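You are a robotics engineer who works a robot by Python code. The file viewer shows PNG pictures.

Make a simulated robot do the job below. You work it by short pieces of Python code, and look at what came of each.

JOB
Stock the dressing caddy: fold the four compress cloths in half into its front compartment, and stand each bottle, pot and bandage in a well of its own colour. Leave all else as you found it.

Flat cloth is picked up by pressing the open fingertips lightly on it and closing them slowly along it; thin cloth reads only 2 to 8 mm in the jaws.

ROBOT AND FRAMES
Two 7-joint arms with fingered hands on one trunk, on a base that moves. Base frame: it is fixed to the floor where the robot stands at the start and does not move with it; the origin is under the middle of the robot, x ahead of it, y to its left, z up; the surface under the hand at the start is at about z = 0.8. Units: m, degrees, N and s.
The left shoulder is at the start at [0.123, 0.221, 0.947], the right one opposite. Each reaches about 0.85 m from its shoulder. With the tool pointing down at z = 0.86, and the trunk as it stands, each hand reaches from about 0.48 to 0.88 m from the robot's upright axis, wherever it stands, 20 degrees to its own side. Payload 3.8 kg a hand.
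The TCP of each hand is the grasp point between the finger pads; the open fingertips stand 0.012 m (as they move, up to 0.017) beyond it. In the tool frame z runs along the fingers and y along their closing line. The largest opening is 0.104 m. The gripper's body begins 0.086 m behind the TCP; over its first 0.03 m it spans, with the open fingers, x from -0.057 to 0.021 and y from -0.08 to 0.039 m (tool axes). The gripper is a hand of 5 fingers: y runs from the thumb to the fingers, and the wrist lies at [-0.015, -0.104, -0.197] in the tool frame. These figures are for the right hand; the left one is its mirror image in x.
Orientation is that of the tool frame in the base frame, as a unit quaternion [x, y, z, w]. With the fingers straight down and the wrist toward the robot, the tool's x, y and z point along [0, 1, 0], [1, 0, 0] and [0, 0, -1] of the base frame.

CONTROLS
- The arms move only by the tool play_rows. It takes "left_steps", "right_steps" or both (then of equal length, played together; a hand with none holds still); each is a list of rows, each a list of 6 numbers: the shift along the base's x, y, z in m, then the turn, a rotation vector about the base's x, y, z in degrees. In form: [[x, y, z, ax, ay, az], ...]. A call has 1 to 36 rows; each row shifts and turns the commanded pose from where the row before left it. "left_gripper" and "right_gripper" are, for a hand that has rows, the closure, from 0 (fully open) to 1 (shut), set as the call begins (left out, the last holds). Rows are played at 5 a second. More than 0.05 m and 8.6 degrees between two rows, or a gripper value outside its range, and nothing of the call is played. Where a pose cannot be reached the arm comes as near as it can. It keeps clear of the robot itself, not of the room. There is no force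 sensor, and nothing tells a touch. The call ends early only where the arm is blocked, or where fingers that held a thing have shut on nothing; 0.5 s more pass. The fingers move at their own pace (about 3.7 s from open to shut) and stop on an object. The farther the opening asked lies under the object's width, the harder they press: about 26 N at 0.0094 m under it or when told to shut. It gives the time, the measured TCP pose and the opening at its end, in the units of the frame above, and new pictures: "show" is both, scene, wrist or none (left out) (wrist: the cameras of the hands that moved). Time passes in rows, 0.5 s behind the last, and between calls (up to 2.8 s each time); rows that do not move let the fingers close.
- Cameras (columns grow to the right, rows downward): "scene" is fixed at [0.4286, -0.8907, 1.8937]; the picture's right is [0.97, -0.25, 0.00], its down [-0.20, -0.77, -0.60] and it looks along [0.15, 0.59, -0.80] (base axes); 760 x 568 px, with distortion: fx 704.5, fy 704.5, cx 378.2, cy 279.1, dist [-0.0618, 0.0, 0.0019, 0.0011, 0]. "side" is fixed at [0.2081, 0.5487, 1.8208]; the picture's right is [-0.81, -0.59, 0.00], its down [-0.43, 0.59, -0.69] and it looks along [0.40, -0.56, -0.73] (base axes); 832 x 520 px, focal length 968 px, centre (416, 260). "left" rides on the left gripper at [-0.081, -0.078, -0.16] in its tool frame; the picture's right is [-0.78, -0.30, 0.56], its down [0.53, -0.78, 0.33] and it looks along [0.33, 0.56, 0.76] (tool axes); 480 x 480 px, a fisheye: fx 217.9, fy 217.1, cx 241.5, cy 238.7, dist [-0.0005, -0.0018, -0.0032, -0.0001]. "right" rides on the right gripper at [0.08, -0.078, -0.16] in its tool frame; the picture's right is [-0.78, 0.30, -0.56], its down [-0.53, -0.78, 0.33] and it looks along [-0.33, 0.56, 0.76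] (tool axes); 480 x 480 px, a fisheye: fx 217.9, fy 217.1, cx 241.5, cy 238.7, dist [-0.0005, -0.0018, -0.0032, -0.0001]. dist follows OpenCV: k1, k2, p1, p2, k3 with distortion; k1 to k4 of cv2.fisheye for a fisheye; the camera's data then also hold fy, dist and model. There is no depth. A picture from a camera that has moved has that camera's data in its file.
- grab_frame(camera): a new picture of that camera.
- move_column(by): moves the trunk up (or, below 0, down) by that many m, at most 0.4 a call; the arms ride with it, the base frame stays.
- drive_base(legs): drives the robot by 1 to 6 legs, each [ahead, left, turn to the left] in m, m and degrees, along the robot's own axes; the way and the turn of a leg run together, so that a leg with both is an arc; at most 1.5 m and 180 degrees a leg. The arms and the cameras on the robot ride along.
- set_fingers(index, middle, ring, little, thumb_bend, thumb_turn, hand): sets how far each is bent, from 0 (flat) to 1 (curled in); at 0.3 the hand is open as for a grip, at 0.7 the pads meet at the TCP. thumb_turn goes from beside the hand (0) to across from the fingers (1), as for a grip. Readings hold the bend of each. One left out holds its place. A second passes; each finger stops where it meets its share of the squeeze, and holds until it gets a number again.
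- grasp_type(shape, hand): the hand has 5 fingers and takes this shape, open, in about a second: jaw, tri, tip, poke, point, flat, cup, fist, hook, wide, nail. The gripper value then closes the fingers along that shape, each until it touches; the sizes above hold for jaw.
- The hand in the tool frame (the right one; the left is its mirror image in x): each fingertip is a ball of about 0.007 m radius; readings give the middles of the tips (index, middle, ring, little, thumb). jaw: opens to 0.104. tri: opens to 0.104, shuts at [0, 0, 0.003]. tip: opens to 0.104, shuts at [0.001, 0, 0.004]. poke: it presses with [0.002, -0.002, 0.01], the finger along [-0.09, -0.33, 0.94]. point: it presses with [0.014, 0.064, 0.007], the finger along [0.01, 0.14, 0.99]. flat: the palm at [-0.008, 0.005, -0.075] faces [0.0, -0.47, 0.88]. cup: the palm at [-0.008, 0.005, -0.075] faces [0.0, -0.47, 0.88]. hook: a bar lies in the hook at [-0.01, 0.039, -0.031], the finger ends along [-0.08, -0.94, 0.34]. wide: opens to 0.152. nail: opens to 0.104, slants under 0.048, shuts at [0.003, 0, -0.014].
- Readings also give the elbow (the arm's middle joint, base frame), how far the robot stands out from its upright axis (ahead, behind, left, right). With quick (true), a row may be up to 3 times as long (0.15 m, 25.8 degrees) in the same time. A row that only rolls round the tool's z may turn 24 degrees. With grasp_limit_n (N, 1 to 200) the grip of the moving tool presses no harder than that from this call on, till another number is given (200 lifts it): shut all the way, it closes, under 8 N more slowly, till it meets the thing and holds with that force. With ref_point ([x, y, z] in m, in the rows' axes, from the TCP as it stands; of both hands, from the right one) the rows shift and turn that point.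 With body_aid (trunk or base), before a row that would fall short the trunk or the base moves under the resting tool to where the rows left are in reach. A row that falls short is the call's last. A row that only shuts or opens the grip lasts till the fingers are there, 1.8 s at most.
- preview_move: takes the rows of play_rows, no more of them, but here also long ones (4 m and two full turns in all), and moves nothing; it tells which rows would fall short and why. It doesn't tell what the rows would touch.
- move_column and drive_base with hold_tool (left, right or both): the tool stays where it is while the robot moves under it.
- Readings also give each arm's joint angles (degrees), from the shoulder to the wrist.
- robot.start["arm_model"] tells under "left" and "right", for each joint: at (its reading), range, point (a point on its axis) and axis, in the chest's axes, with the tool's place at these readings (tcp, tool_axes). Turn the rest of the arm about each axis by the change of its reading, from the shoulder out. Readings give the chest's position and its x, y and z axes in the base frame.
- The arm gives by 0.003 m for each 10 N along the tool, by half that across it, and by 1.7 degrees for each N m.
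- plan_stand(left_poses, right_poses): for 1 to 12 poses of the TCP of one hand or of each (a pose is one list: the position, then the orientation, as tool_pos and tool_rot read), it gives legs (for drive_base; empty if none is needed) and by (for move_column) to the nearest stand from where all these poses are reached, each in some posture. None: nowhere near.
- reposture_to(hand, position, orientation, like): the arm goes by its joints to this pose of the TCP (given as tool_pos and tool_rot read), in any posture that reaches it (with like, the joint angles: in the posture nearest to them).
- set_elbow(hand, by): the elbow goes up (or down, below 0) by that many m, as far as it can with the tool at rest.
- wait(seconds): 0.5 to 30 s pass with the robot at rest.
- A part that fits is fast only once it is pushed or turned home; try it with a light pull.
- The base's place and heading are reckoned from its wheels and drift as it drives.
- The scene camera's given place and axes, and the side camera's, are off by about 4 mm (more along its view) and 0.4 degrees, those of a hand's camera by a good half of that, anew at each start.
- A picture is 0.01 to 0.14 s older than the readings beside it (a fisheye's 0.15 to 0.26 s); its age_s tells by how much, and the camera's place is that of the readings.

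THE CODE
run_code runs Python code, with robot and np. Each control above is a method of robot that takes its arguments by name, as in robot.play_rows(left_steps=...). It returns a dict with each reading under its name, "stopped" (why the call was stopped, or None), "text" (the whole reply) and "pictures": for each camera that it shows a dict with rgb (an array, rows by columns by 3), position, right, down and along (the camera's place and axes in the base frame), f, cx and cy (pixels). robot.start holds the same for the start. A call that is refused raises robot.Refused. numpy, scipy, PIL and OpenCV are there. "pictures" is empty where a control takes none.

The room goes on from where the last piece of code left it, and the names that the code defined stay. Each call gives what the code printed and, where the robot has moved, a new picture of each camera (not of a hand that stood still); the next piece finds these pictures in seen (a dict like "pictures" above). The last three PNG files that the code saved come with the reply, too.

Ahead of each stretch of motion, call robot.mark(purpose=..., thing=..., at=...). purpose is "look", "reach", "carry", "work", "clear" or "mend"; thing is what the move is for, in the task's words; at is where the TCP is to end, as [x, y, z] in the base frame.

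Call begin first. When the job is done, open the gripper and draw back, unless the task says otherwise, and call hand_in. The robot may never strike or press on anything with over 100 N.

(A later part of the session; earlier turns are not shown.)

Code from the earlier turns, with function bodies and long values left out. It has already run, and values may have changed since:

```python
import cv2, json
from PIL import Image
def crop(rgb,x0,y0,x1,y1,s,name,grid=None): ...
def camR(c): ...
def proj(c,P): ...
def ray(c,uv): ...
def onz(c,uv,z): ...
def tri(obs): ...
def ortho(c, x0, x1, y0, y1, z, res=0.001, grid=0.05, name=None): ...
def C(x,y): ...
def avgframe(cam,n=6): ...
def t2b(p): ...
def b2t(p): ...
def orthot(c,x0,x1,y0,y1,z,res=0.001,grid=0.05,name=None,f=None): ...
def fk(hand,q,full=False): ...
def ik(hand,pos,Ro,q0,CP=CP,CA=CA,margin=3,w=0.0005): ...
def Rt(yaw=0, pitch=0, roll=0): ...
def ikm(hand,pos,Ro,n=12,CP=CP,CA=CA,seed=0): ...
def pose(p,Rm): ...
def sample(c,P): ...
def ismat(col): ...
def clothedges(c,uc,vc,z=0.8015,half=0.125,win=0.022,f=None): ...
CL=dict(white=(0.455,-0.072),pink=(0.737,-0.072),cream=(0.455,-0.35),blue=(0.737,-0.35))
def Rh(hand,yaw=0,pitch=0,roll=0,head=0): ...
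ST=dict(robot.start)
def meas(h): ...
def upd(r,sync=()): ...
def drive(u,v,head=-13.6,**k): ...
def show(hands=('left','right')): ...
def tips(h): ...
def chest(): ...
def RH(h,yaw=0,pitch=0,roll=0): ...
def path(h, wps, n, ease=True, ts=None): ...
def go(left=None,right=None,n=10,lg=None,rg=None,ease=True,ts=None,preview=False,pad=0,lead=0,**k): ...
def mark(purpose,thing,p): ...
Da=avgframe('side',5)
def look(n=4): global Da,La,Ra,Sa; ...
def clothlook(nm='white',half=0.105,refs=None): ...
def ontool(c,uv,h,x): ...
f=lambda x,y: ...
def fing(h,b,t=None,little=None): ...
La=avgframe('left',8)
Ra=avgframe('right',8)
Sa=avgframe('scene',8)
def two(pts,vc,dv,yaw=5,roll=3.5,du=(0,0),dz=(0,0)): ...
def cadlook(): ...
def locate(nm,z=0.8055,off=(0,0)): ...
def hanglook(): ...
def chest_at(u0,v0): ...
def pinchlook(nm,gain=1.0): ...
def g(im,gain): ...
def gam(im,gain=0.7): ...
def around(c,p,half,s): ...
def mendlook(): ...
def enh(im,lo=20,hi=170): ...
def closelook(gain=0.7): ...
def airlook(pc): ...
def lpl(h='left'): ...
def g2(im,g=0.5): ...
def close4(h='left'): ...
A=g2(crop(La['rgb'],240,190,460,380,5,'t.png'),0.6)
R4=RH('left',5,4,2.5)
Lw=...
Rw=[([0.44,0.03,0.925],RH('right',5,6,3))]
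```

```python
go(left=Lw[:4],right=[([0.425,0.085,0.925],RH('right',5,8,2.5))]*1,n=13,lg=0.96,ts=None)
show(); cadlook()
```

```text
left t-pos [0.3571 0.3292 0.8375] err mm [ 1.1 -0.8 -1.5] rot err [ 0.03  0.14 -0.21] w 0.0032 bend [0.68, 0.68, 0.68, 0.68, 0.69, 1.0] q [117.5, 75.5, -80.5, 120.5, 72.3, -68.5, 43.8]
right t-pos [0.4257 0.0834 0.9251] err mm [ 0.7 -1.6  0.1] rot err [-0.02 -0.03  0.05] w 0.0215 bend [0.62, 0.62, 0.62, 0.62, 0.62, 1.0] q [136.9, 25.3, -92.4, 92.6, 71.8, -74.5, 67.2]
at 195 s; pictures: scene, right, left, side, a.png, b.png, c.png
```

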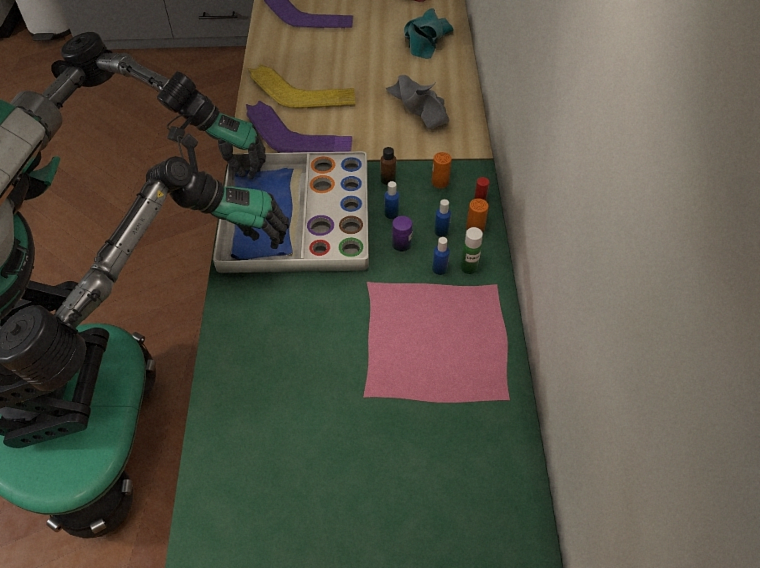

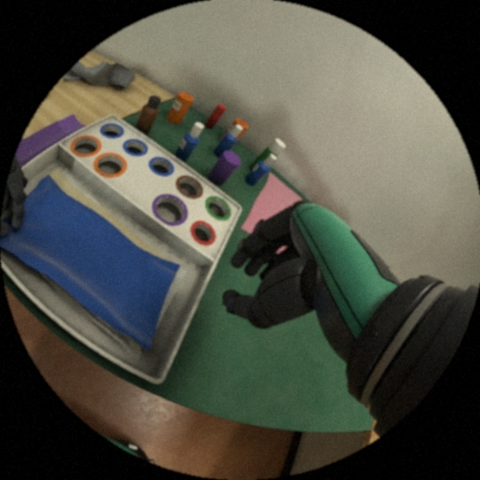

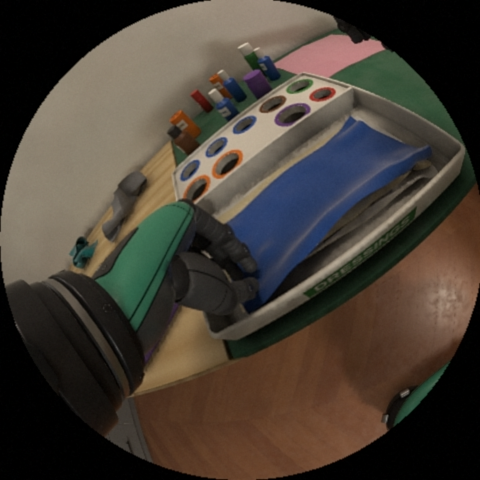

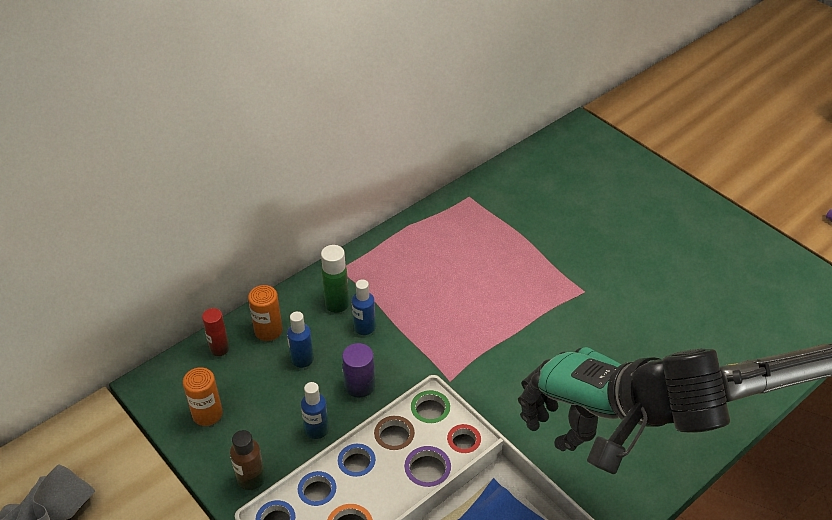

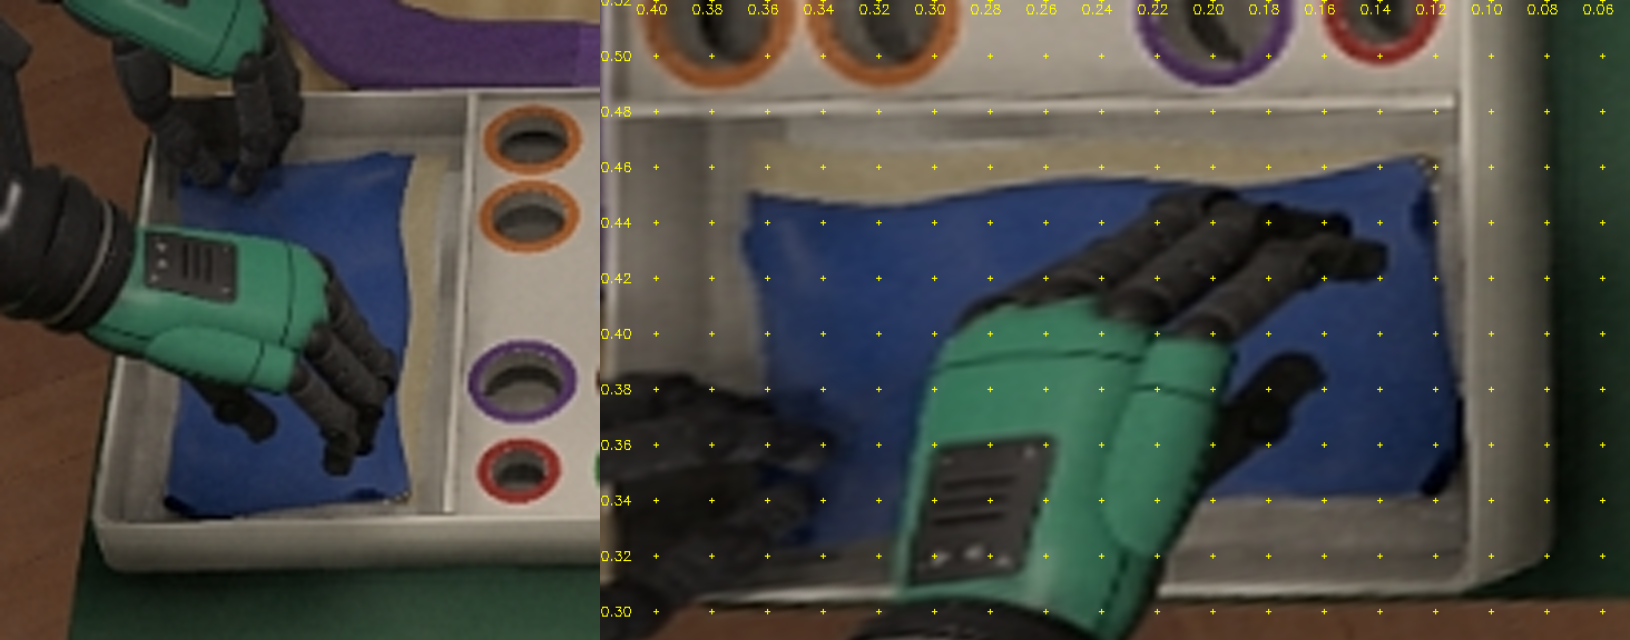

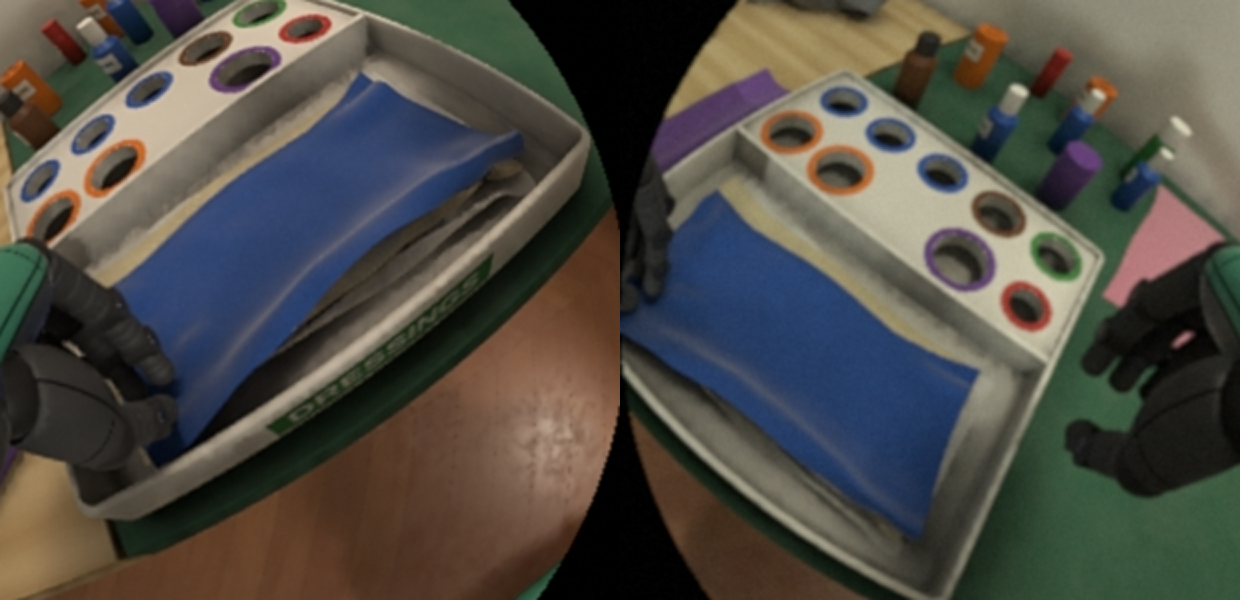

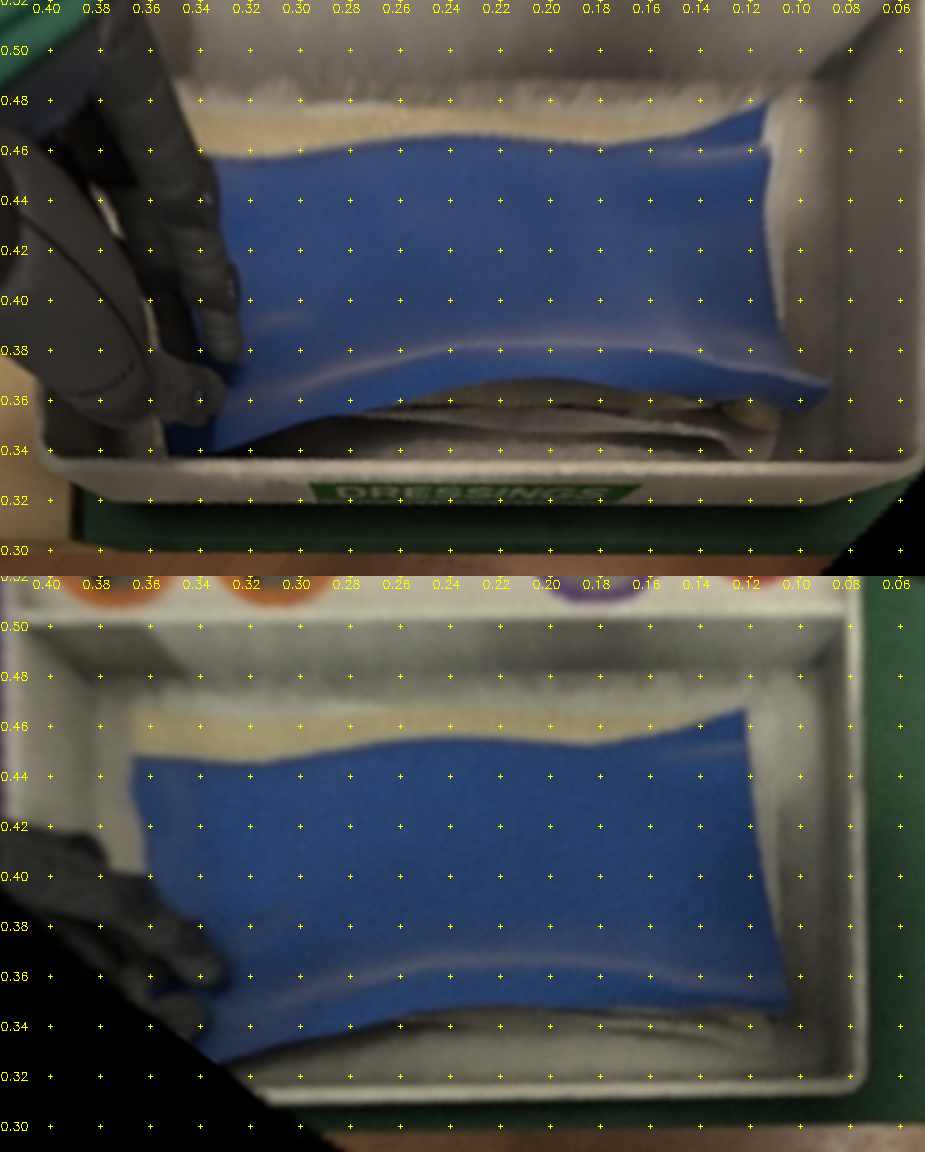

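```python
mark('reach','pink compress cloth',[0.75,-0.086,0.92])
RLp=RH('left',5,0.8,2.5); RRp=RH('right',6,0.8,4)
go(left=[([0.360,0.329,0.868],R4)],n=3)
Lw=[([0.385,0.285,0.912],RH('left',5,5,2.5)),([0.496,0.004,0.922],RLp)]
Rw=[([0.44,0.05,0.925],RH('right',5,7,2.8)),([0.496,-0.177,0.922],RRp)]
go(left=Lw,right=Rw,n=15,lg=0.55,rg=0.55,ts=[0.2,1])
show(); look(6)
Image.fromarray(np.hstack([crop(Sa['rgb'],190,130,340,290,4,'a.png'),cv2.resize(orthot(Sa,0.29,0.52,0.05,0.42,0.815,res=0.0004,grid=0.02),(1030,640))])).save('a.png')
Image.fromarray(np.hstack([orthot(c,0.58,0.90,-0.24,0.13,0.8055,res=0.0005) for c in(La,Ra)])).save('b.png')
print(ST['robot x, y, heading'], b2t([*ST['robot x, y, heading'][:2],0]))
```

```text
left t-pos [0.4975 0.004  0.9213] err mm [ 1.5 -0.  -0.7] rot err [ 0.17 -0.09 -0.18] w 0.0458 bend [0.52, 0.52, 0.52, 0.52, 0.53, 1.0] q [128.9, 0.5, -83.2, 51.3, 71.7, -77.2, 47.8]
right t-pos [ 0.4962 -0.1788  0.9222] err mm [ 0.2 -1.8  0.2] rot err [-0.17 -0.25 -0.39] w 0.0473 bend [0.52, 0.52, 0.52, 0.52, 0.52, 1.0] q [132.2, 47.9, -89.7, 75.2, 87.1, -70.4, 24.5]
[-0.1996, 0.1254, -14.0] [-0.22349024  0.07494954  0.        ]
at 199 s; pictures: scene, right, left, side, a.png, b.png
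```

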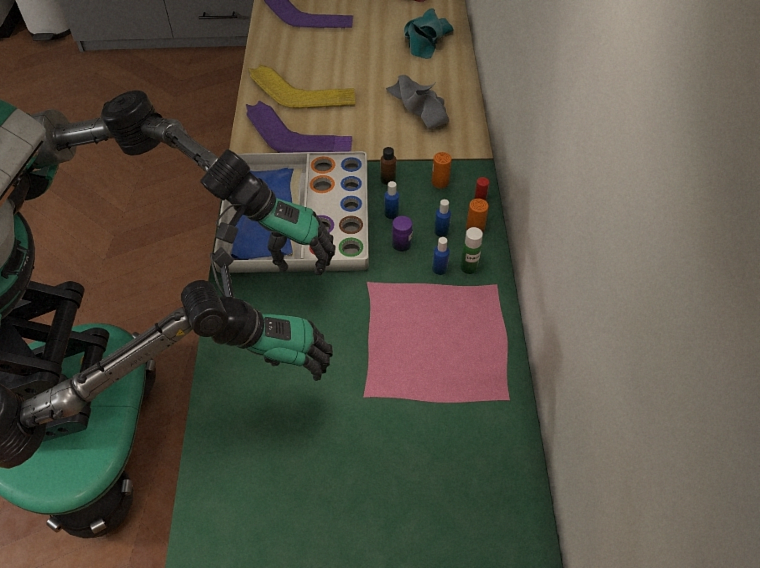

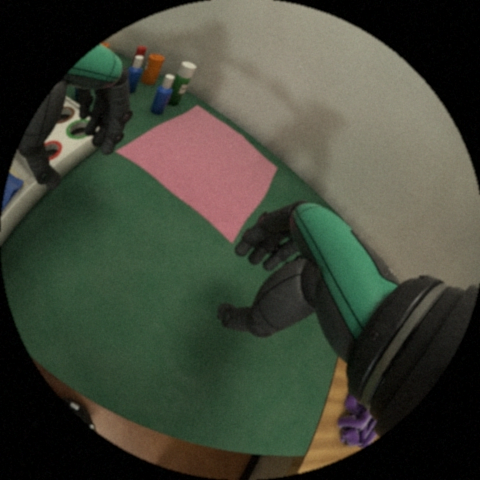

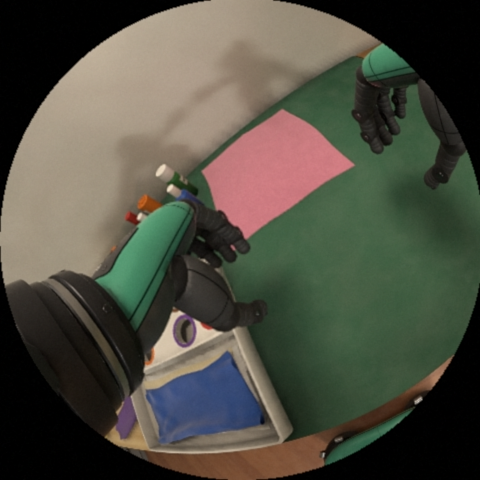

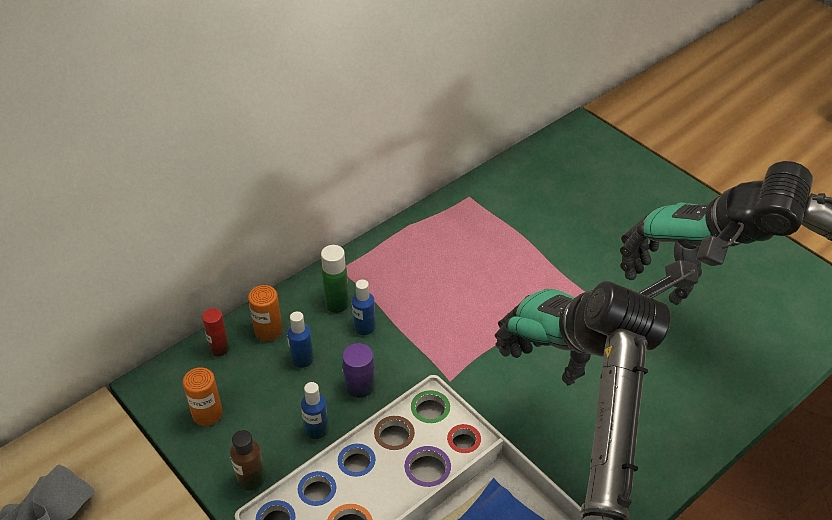

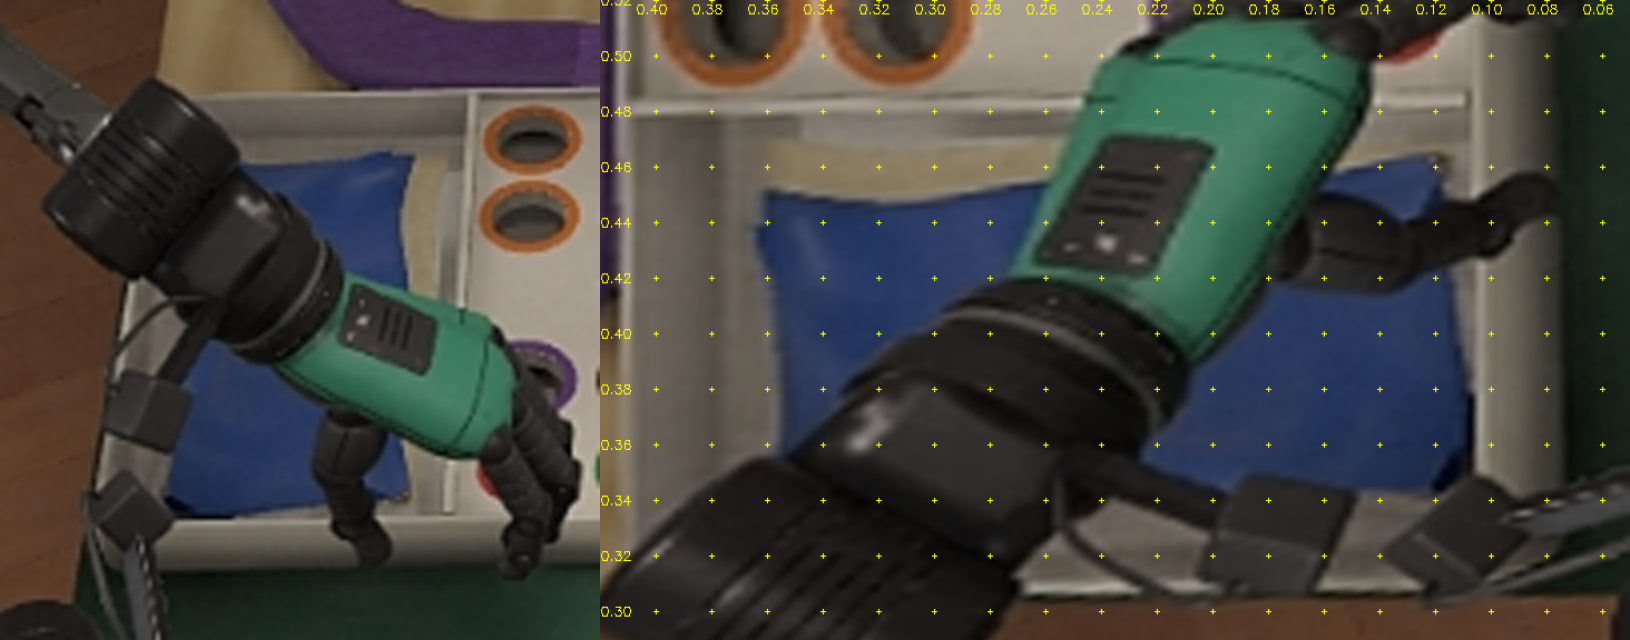

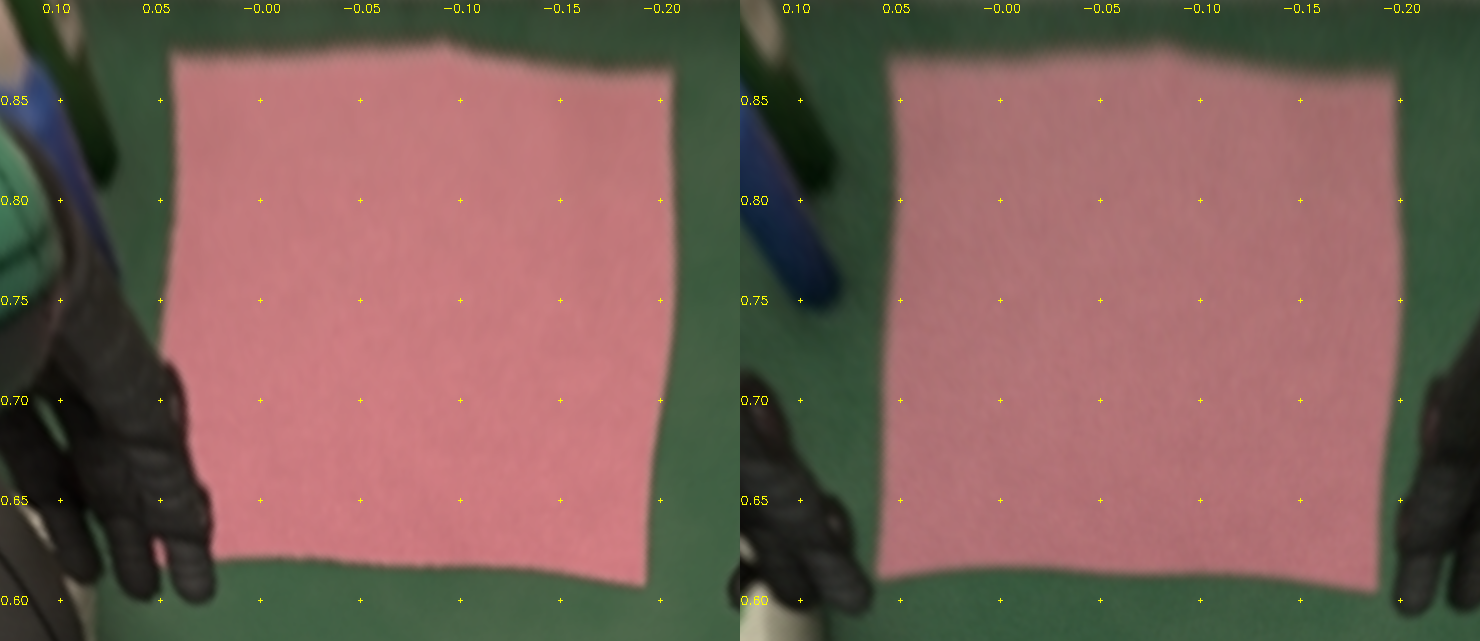

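```python
mark('reach','pink compress cloth',[0.75,-0.086,0.92])
r=drive(0.028,0.075,head=-13.8)
print(r['stopped'],ST['robot x, y, heading'],b2t([*ST['robot x, y, heading'][:2],0])); show()
look(8); La0,Ra0=La,Ra
Image.fromarray(np.hstack([orthot(c,0.58,0.90,-0.24,0.13,0.8055,res=0.0005) for c in(La,Ra)])).save('b.png')
print(CL)
```

```text
None [0.0484, 0.0685, -13.5] [0.03093568 0.07796021 0.        ]
left t-pos [0.7557 0.0048 0.922 ] err mm [0. 0. 0.] rot err [0. 0. 0.] w 0.0458 bend [0.52, 0.52, 0.52, 0.52, 0.53, 1.0] q [128.9, 0.5, -83.2, 51.4, 71.7, -77.1, 47.9]
right t-pos [ 0.7552 -0.1777  0.9233] err mm [0. 0. 0.] rot err [0. 0. 0.] w 0.0473 bend [0.52, 0.52, 0.52, 0.52, 0.52, 1.0] q [132.2, 47.8, -89.7, 75.1, 87.1, -70.5, 24.5]
{'white': (0.455, -0.072), 'pink': (0.737, -0.072), 'cream': (0.455, -0.35), 'blue': (0.737, -0.35)}
at 202 s; pictures: scene, right, left, side, b.png
```

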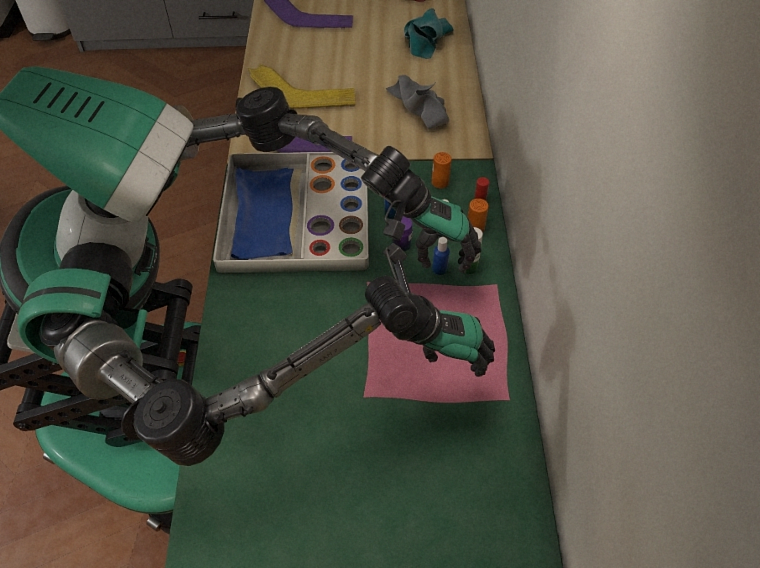

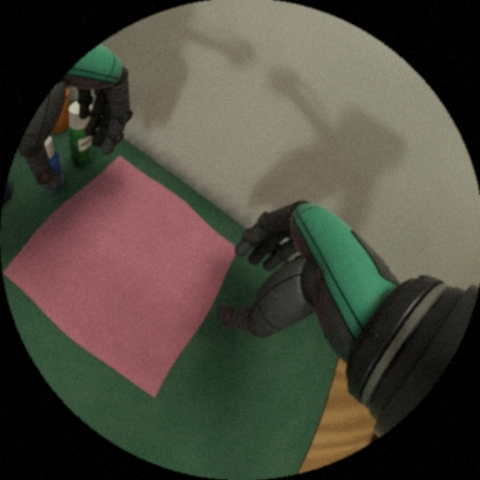

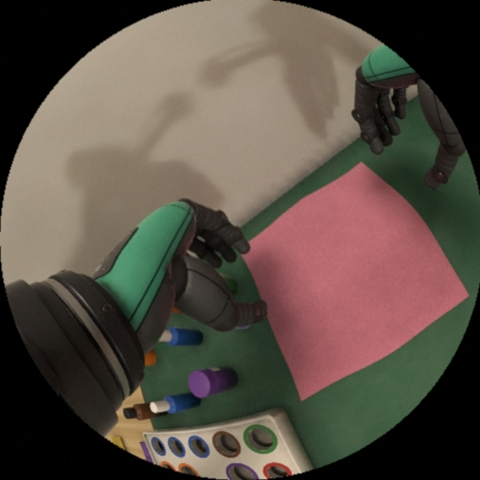

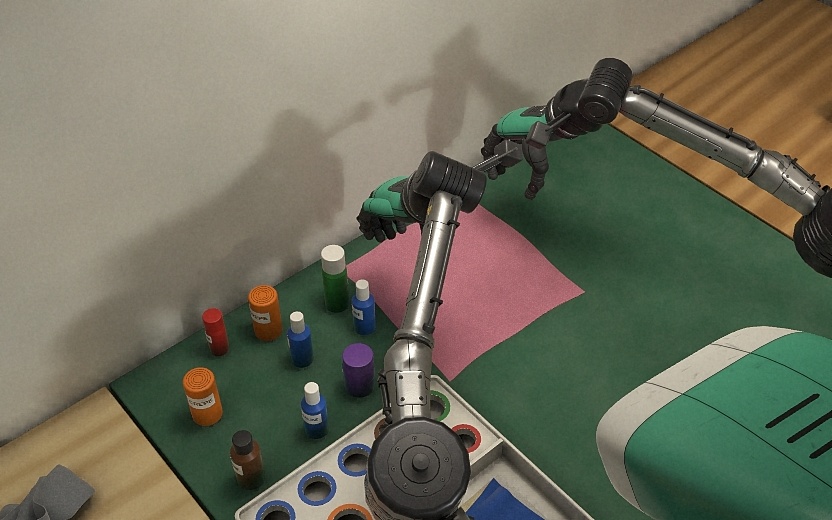

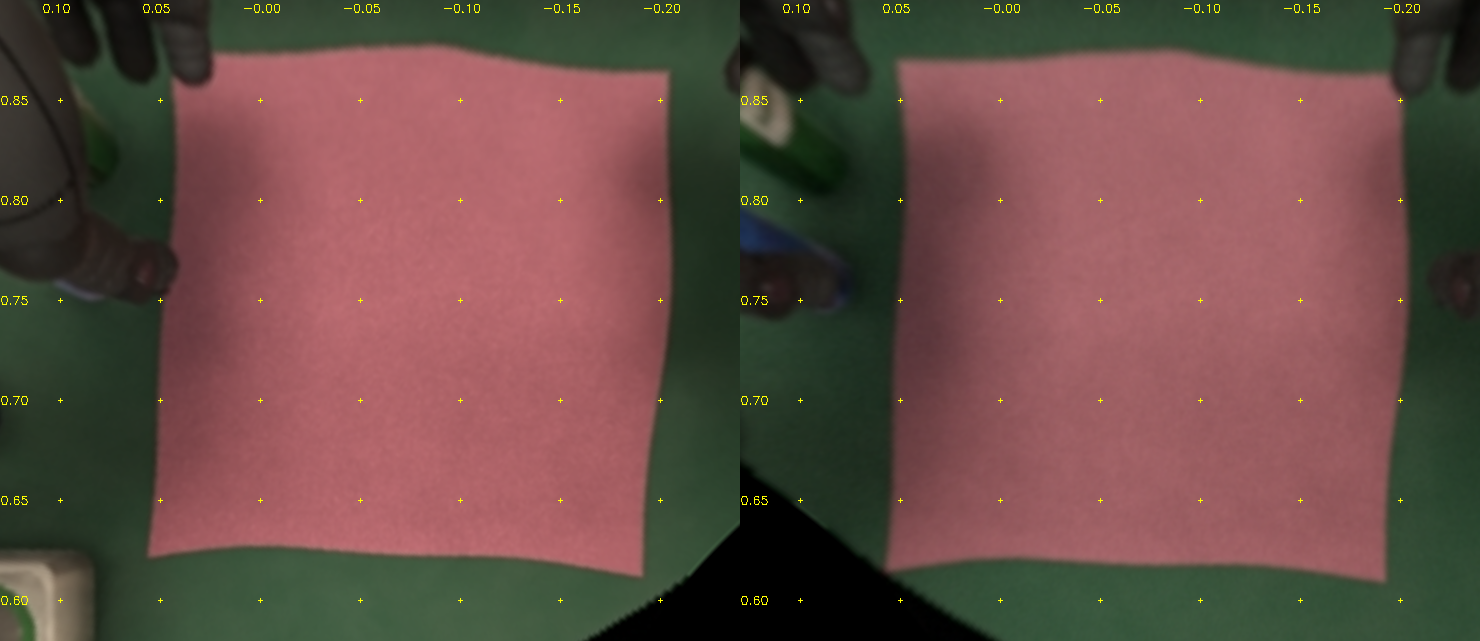

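```python
CL['pink']=(0.743,-0.077)
mark('reach','pink compress cloth',[0.756,-0.088,0.815])
uL,uR=0.760,0.750; vL,vR=0.002,-0.179
RLp=RH('left',5,1.0,2.5); RRp=RH('right',6,0.8,3.5)
go(left=[([uL,vL,0.83],RLp),([uL,vL,0.8142],RLp)],right=[([uR,vR,0.832],RRp),([uR,vR,0.8162],RRp)],n=8,pad=1,ts=[0.65,1])
show(); print(tips('left').round(4).tolist());print(tips('right').round(4).tolist())
pinchlook('pink')
```

```text
left t-pos [0.7601 0.0018 0.8156] err mm [ 0.1 -0.2  1.4] rot err [ 0.2  -0.05 -0.18] w 0.0467 bend [0.52, 0.52, 0.52, 0.52, 0.52, 1.0] q [119.3, 3.7, -88.2, 59.2, 65.0, -69.6, 55.3]
right t-pos [ 0.7504 -0.1787  0.8172] err mm [0.4 0.3 1. ] rot err [ 0.01 -0.27  0.19] w 0.0476 bend [0.52, 0.52, 0.52, 0.52, 0.51, 1.0] q [122.8, 53.4, -93.0, 84.3, 80.7, -59.5, 29.4]
[[0.7897, -0.0067, 0.8125], [0.7916, 0.0099, 0.8121], [0.793, 0.0266, 0.8155], [0.796, 0.0415, 0.8271], [0.7281, 0.0044, 0.8123]]
[[0.78, -0.1693, 0.8136], [0.7826, -0.1867, 0.8133], [0.7839, -0.2022, 0.8161], [0.7874, -0.2187, 0.8269], [0.7195, -0.1813, 0.8134]]
far [nan -1. -2. -1. -1. -1. -1. -2. -2. nan nan nan] near [nan nan nan nan  2.  2.  2.  2.  2.  2.  2.  2.]
far [nan -0.  0.  1.  0.  2.  0.  0.  1.  1. nan nan] near [ 2.  1.  2.  2.  2.  2.  2.  2. nan nan nan nan]
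at 205 s; pictures: scene, right, left, side, a.png, b.png
```

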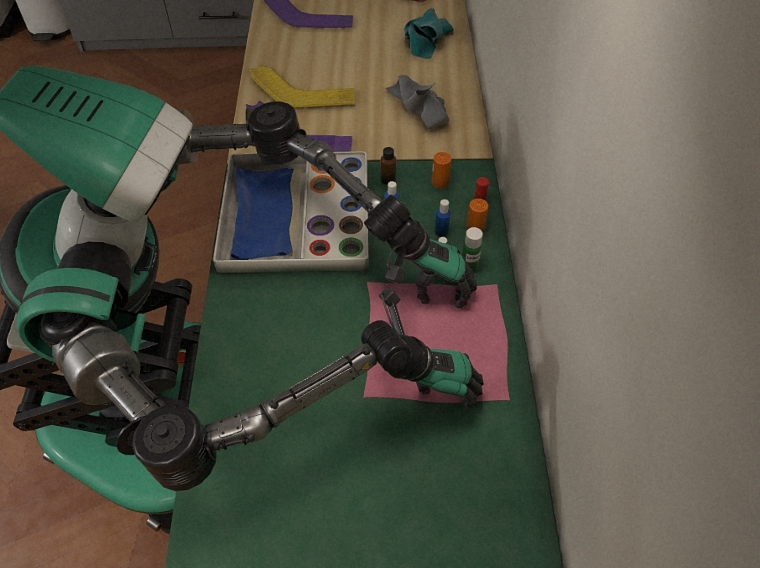

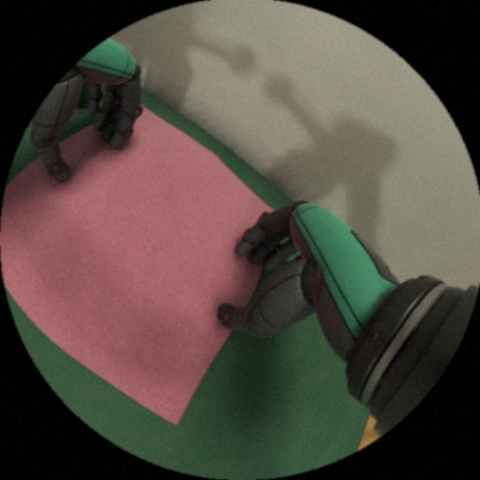

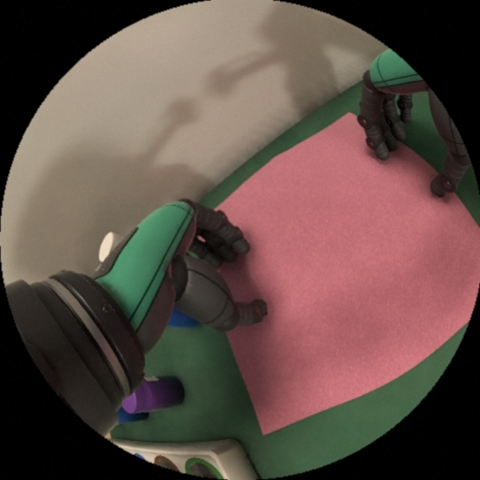

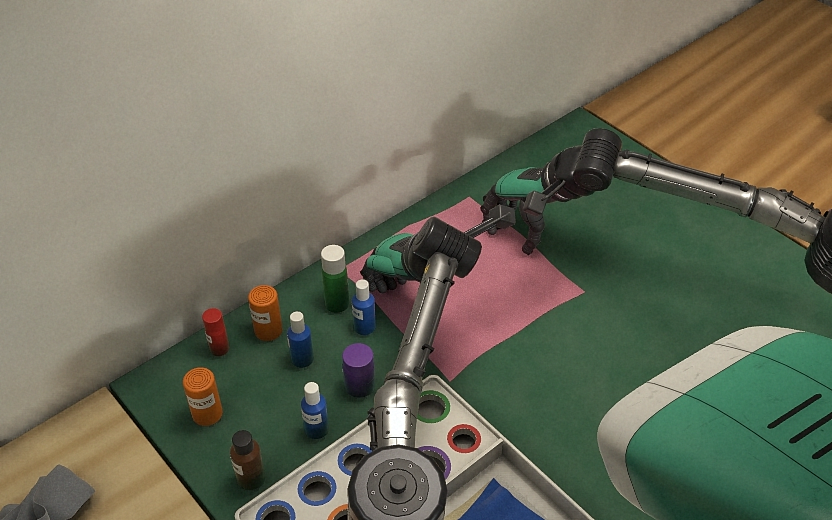

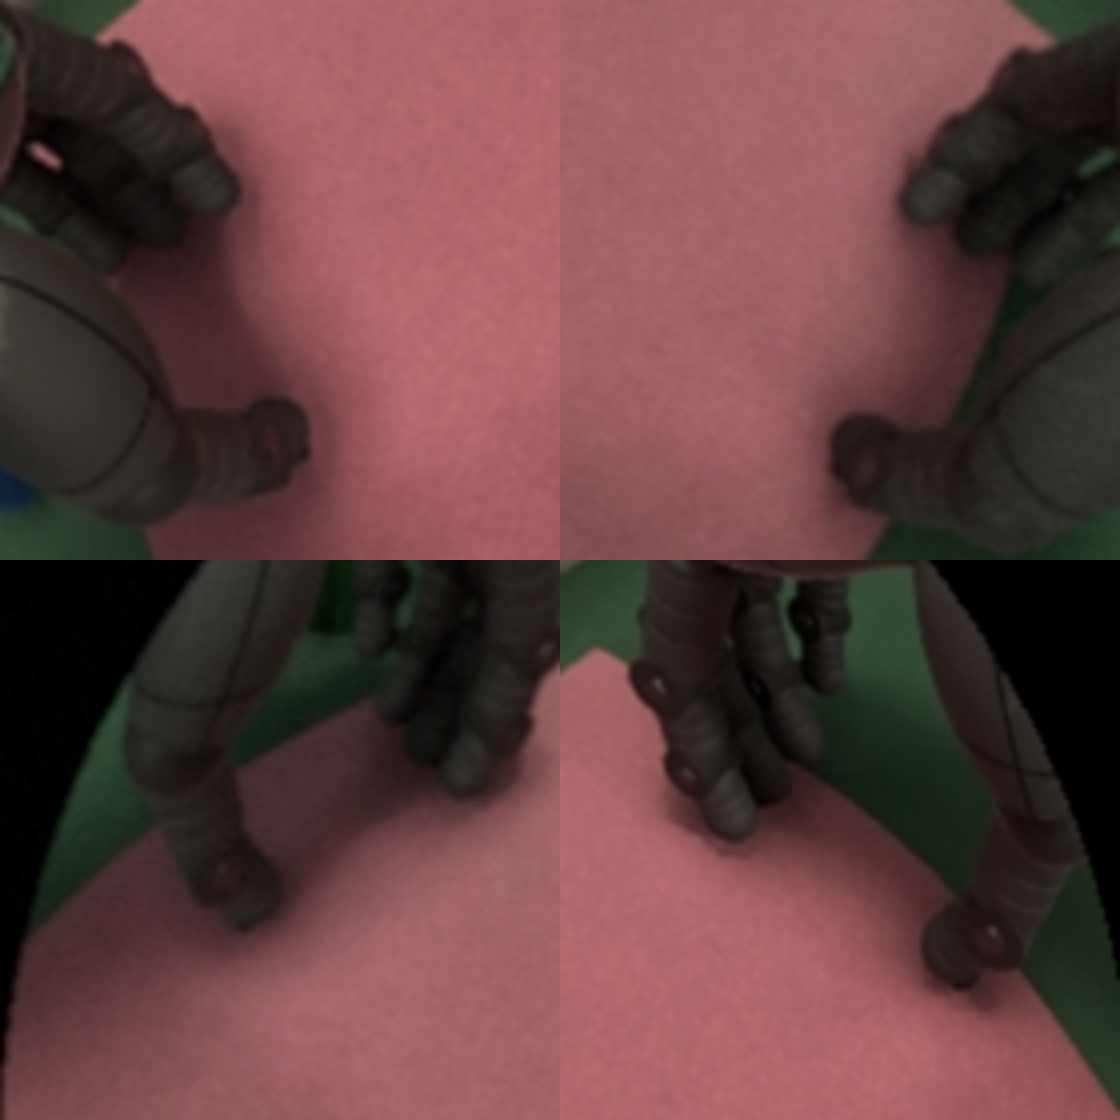

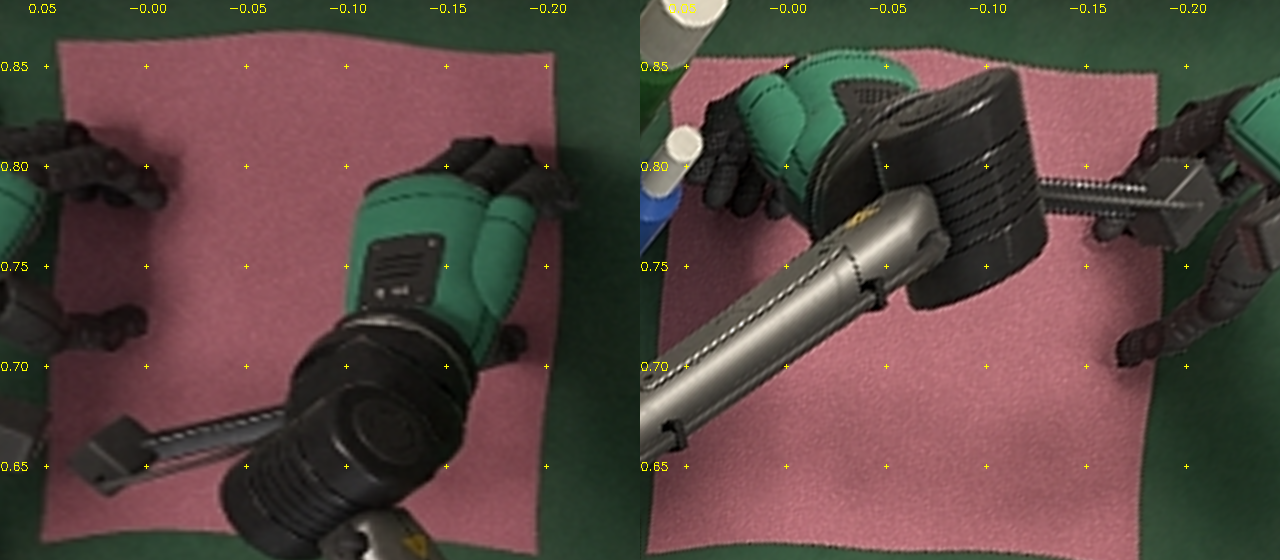

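```python
go(left=[([uL-0.010,vL,0.8142],RLp)],right=[([uR-0.010,vR,0.8162],RRp)],n=4,lg=0.80,rg=0.80,ease=False)
show(); print(tips('left').round(4).tolist());print(tips('right').round(4).tolist())
pinchlook('pink',1.3)
```

```text
left t-pos [0.7504 0.0023 0.8147] err mm [0.4 0.3 0.5] rot err [ 0.12  0.02 -0.18] w 0.0136 bend [0.7, 0.68, 0.67, 0.67, 0.77, 1.0] q [119.4, 5.5, -88.3, 63.3, 64.3, -70.6, 57.6]
right t-pos [ 0.7402 -0.179   0.8153] err mm [ 0.2  0.  -0.9] rot err [ 0.05 -0.02  0.11] w 0.0186 bend [0.68, 0.66, 0.63, 0.63, 0.65, 1.0] q [122.8, 55.1, -92.9, 87.2, 80.0, -60.0, 30.7]
[[0.7594, -0.0043, 0.8131], [0.7633, 0.0118, 0.8124], [0.7643, 0.0288, 0.8126], [0.7672, 0.0446, 0.8253], [0.753, 0.0014, 0.818]]
[[0.7533, -0.1719, 0.8136], [0.7552, -0.1889, 0.8127], [0.7593, -0.204, 0.814], [0.7624, -0.2202, 0.8255], [0.7329, -0.1784, 0.8151]]
far [-23. -23. -24. -24. -25. -23. -25. -25. -26. -27.  nan  nan] near [nan nan nan  2.  3.  4.  4.  4.  5.  6.  6.  7.]
far [ nan -22. -23. -23. -23. -22. -23. -24. -24. -26. -27.  nan] near [ 1.  1.  1.  2.  2.  3.  3.  3.  4. nan nan nan]
at 207 s; pictures: scene, right, left, side, a.png, b.png
```

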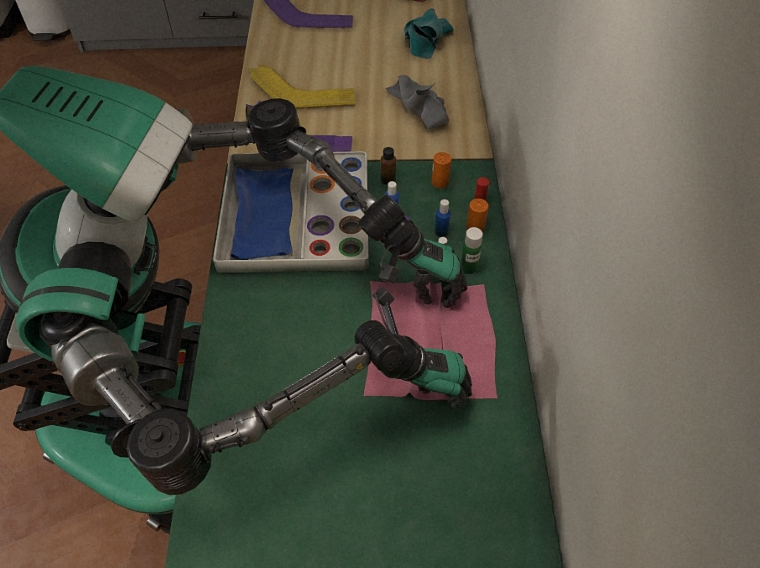

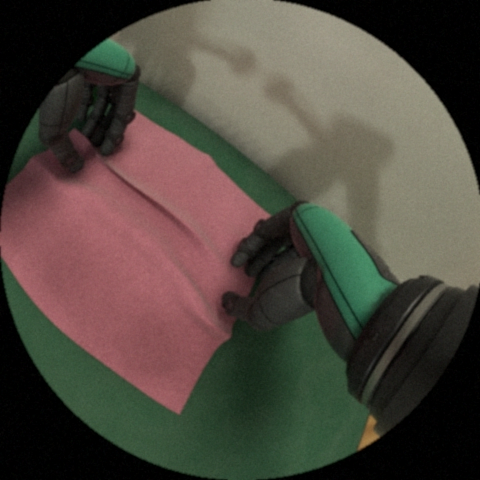

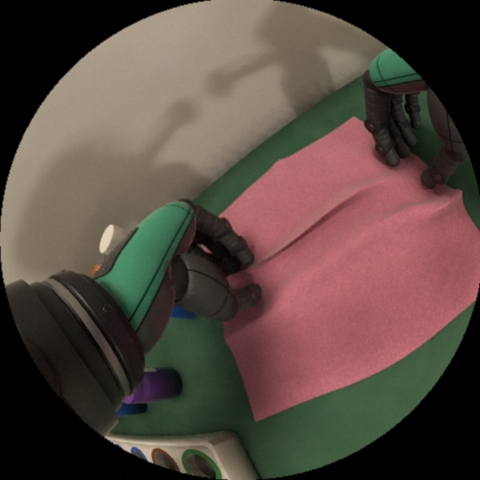

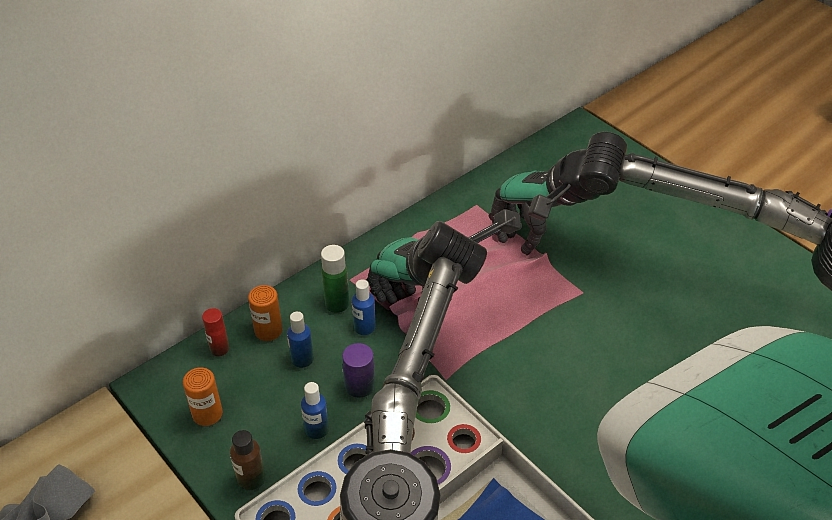

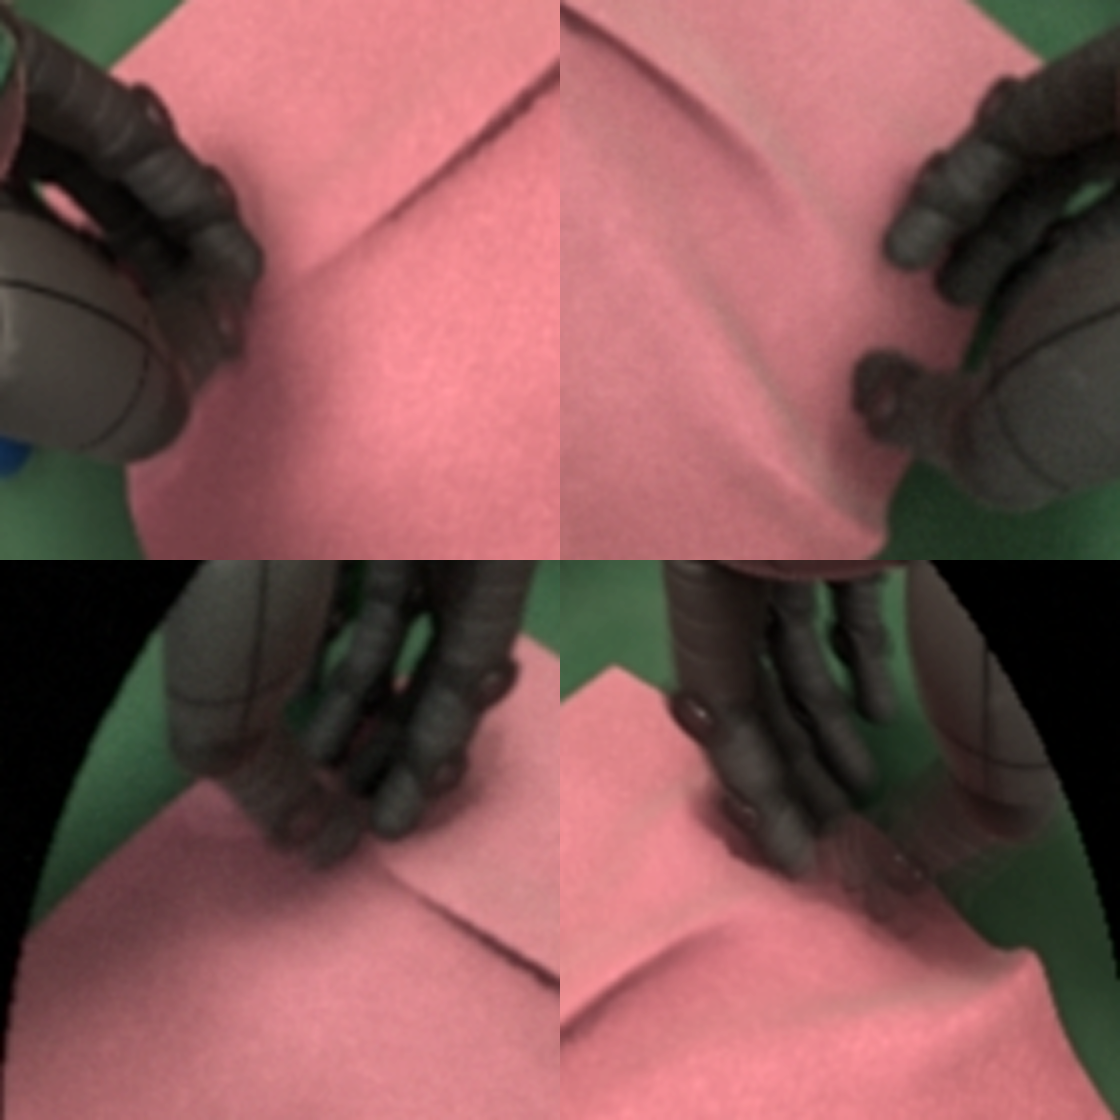

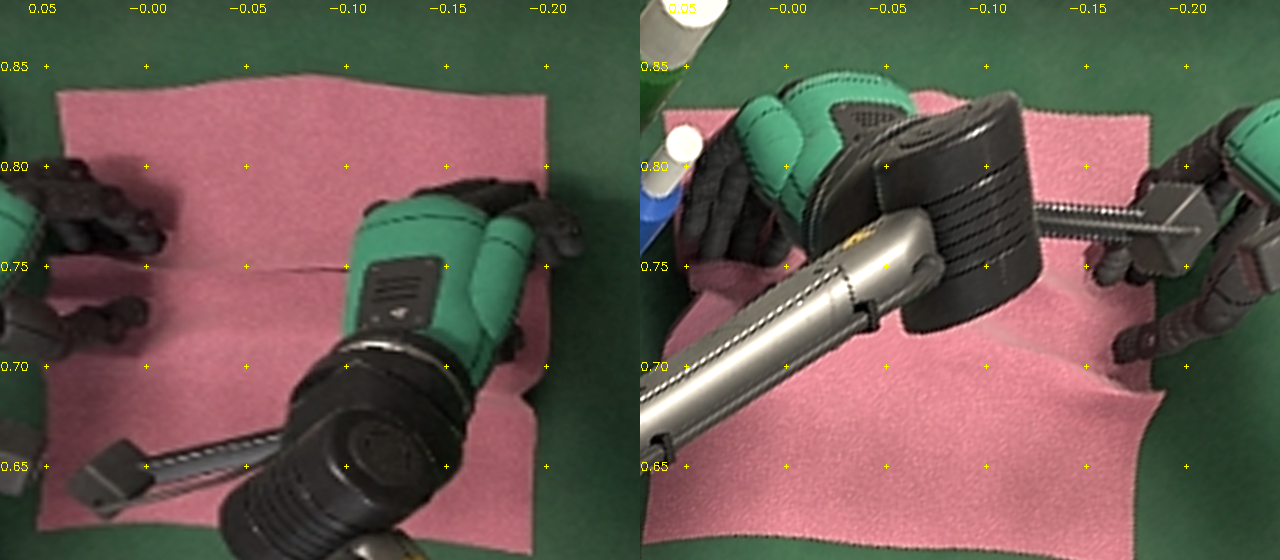

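```python
r=robot.preview_move(left_steps=[[0.]*6],right_steps=[[0.]*6]); print(r['text'])
def dual():
    look(8); out=[]
    for h in('left','right'):
        p=b2t(meas(h)[0])
        own=La if h=='left' else Ra; oth=Ra if h=='left' else La
        out.append(np.hstack([g2(around(own,p,50,4)[:400,:400],0.8),g2(around(oth,p,50,4)[:400,:400],0.8),g2(around(Sa,p,33,6)[:396,:396],0.8).repeat(1,0) if False else cv2.resize(g2(around(Sa,p,33,6),0.8),(400,400)),cv2.resize(g2(around(Da,p,40,5),0.8),(400,400))]))
    B=np.hstack([g2(orthot(c,0.58,0.90,-0.24,0.10,0.8075,res=0.0005),0.9) for c in(La,Ra)])
    Image.fromarray(np.vstack(out)).save('a.png'); Image.fromarray(B).save('b.png')
dual()
```

```text
every row is in reach
left fingertips at the last pose, as now bent (base frame): [[0.745, -0.186, 0.81], [0.751, -0.17, 0.81], [0.755, -0.154, 0.813], [0.763, -0.139, 0.824], [0.714, -0.169, 0.81]]
right fingertips at the last pose, as now bent (base frame): [[0.696, -0.344, 0.812], [0.693, -0.361, 0.811], [0.692, -0.377, 0.814], [0.692, -0.394, 0.825], [0.658, -0.345, 0.812]]
at 207 s; pictures: scene, side, t.png, a.png, b.png
```

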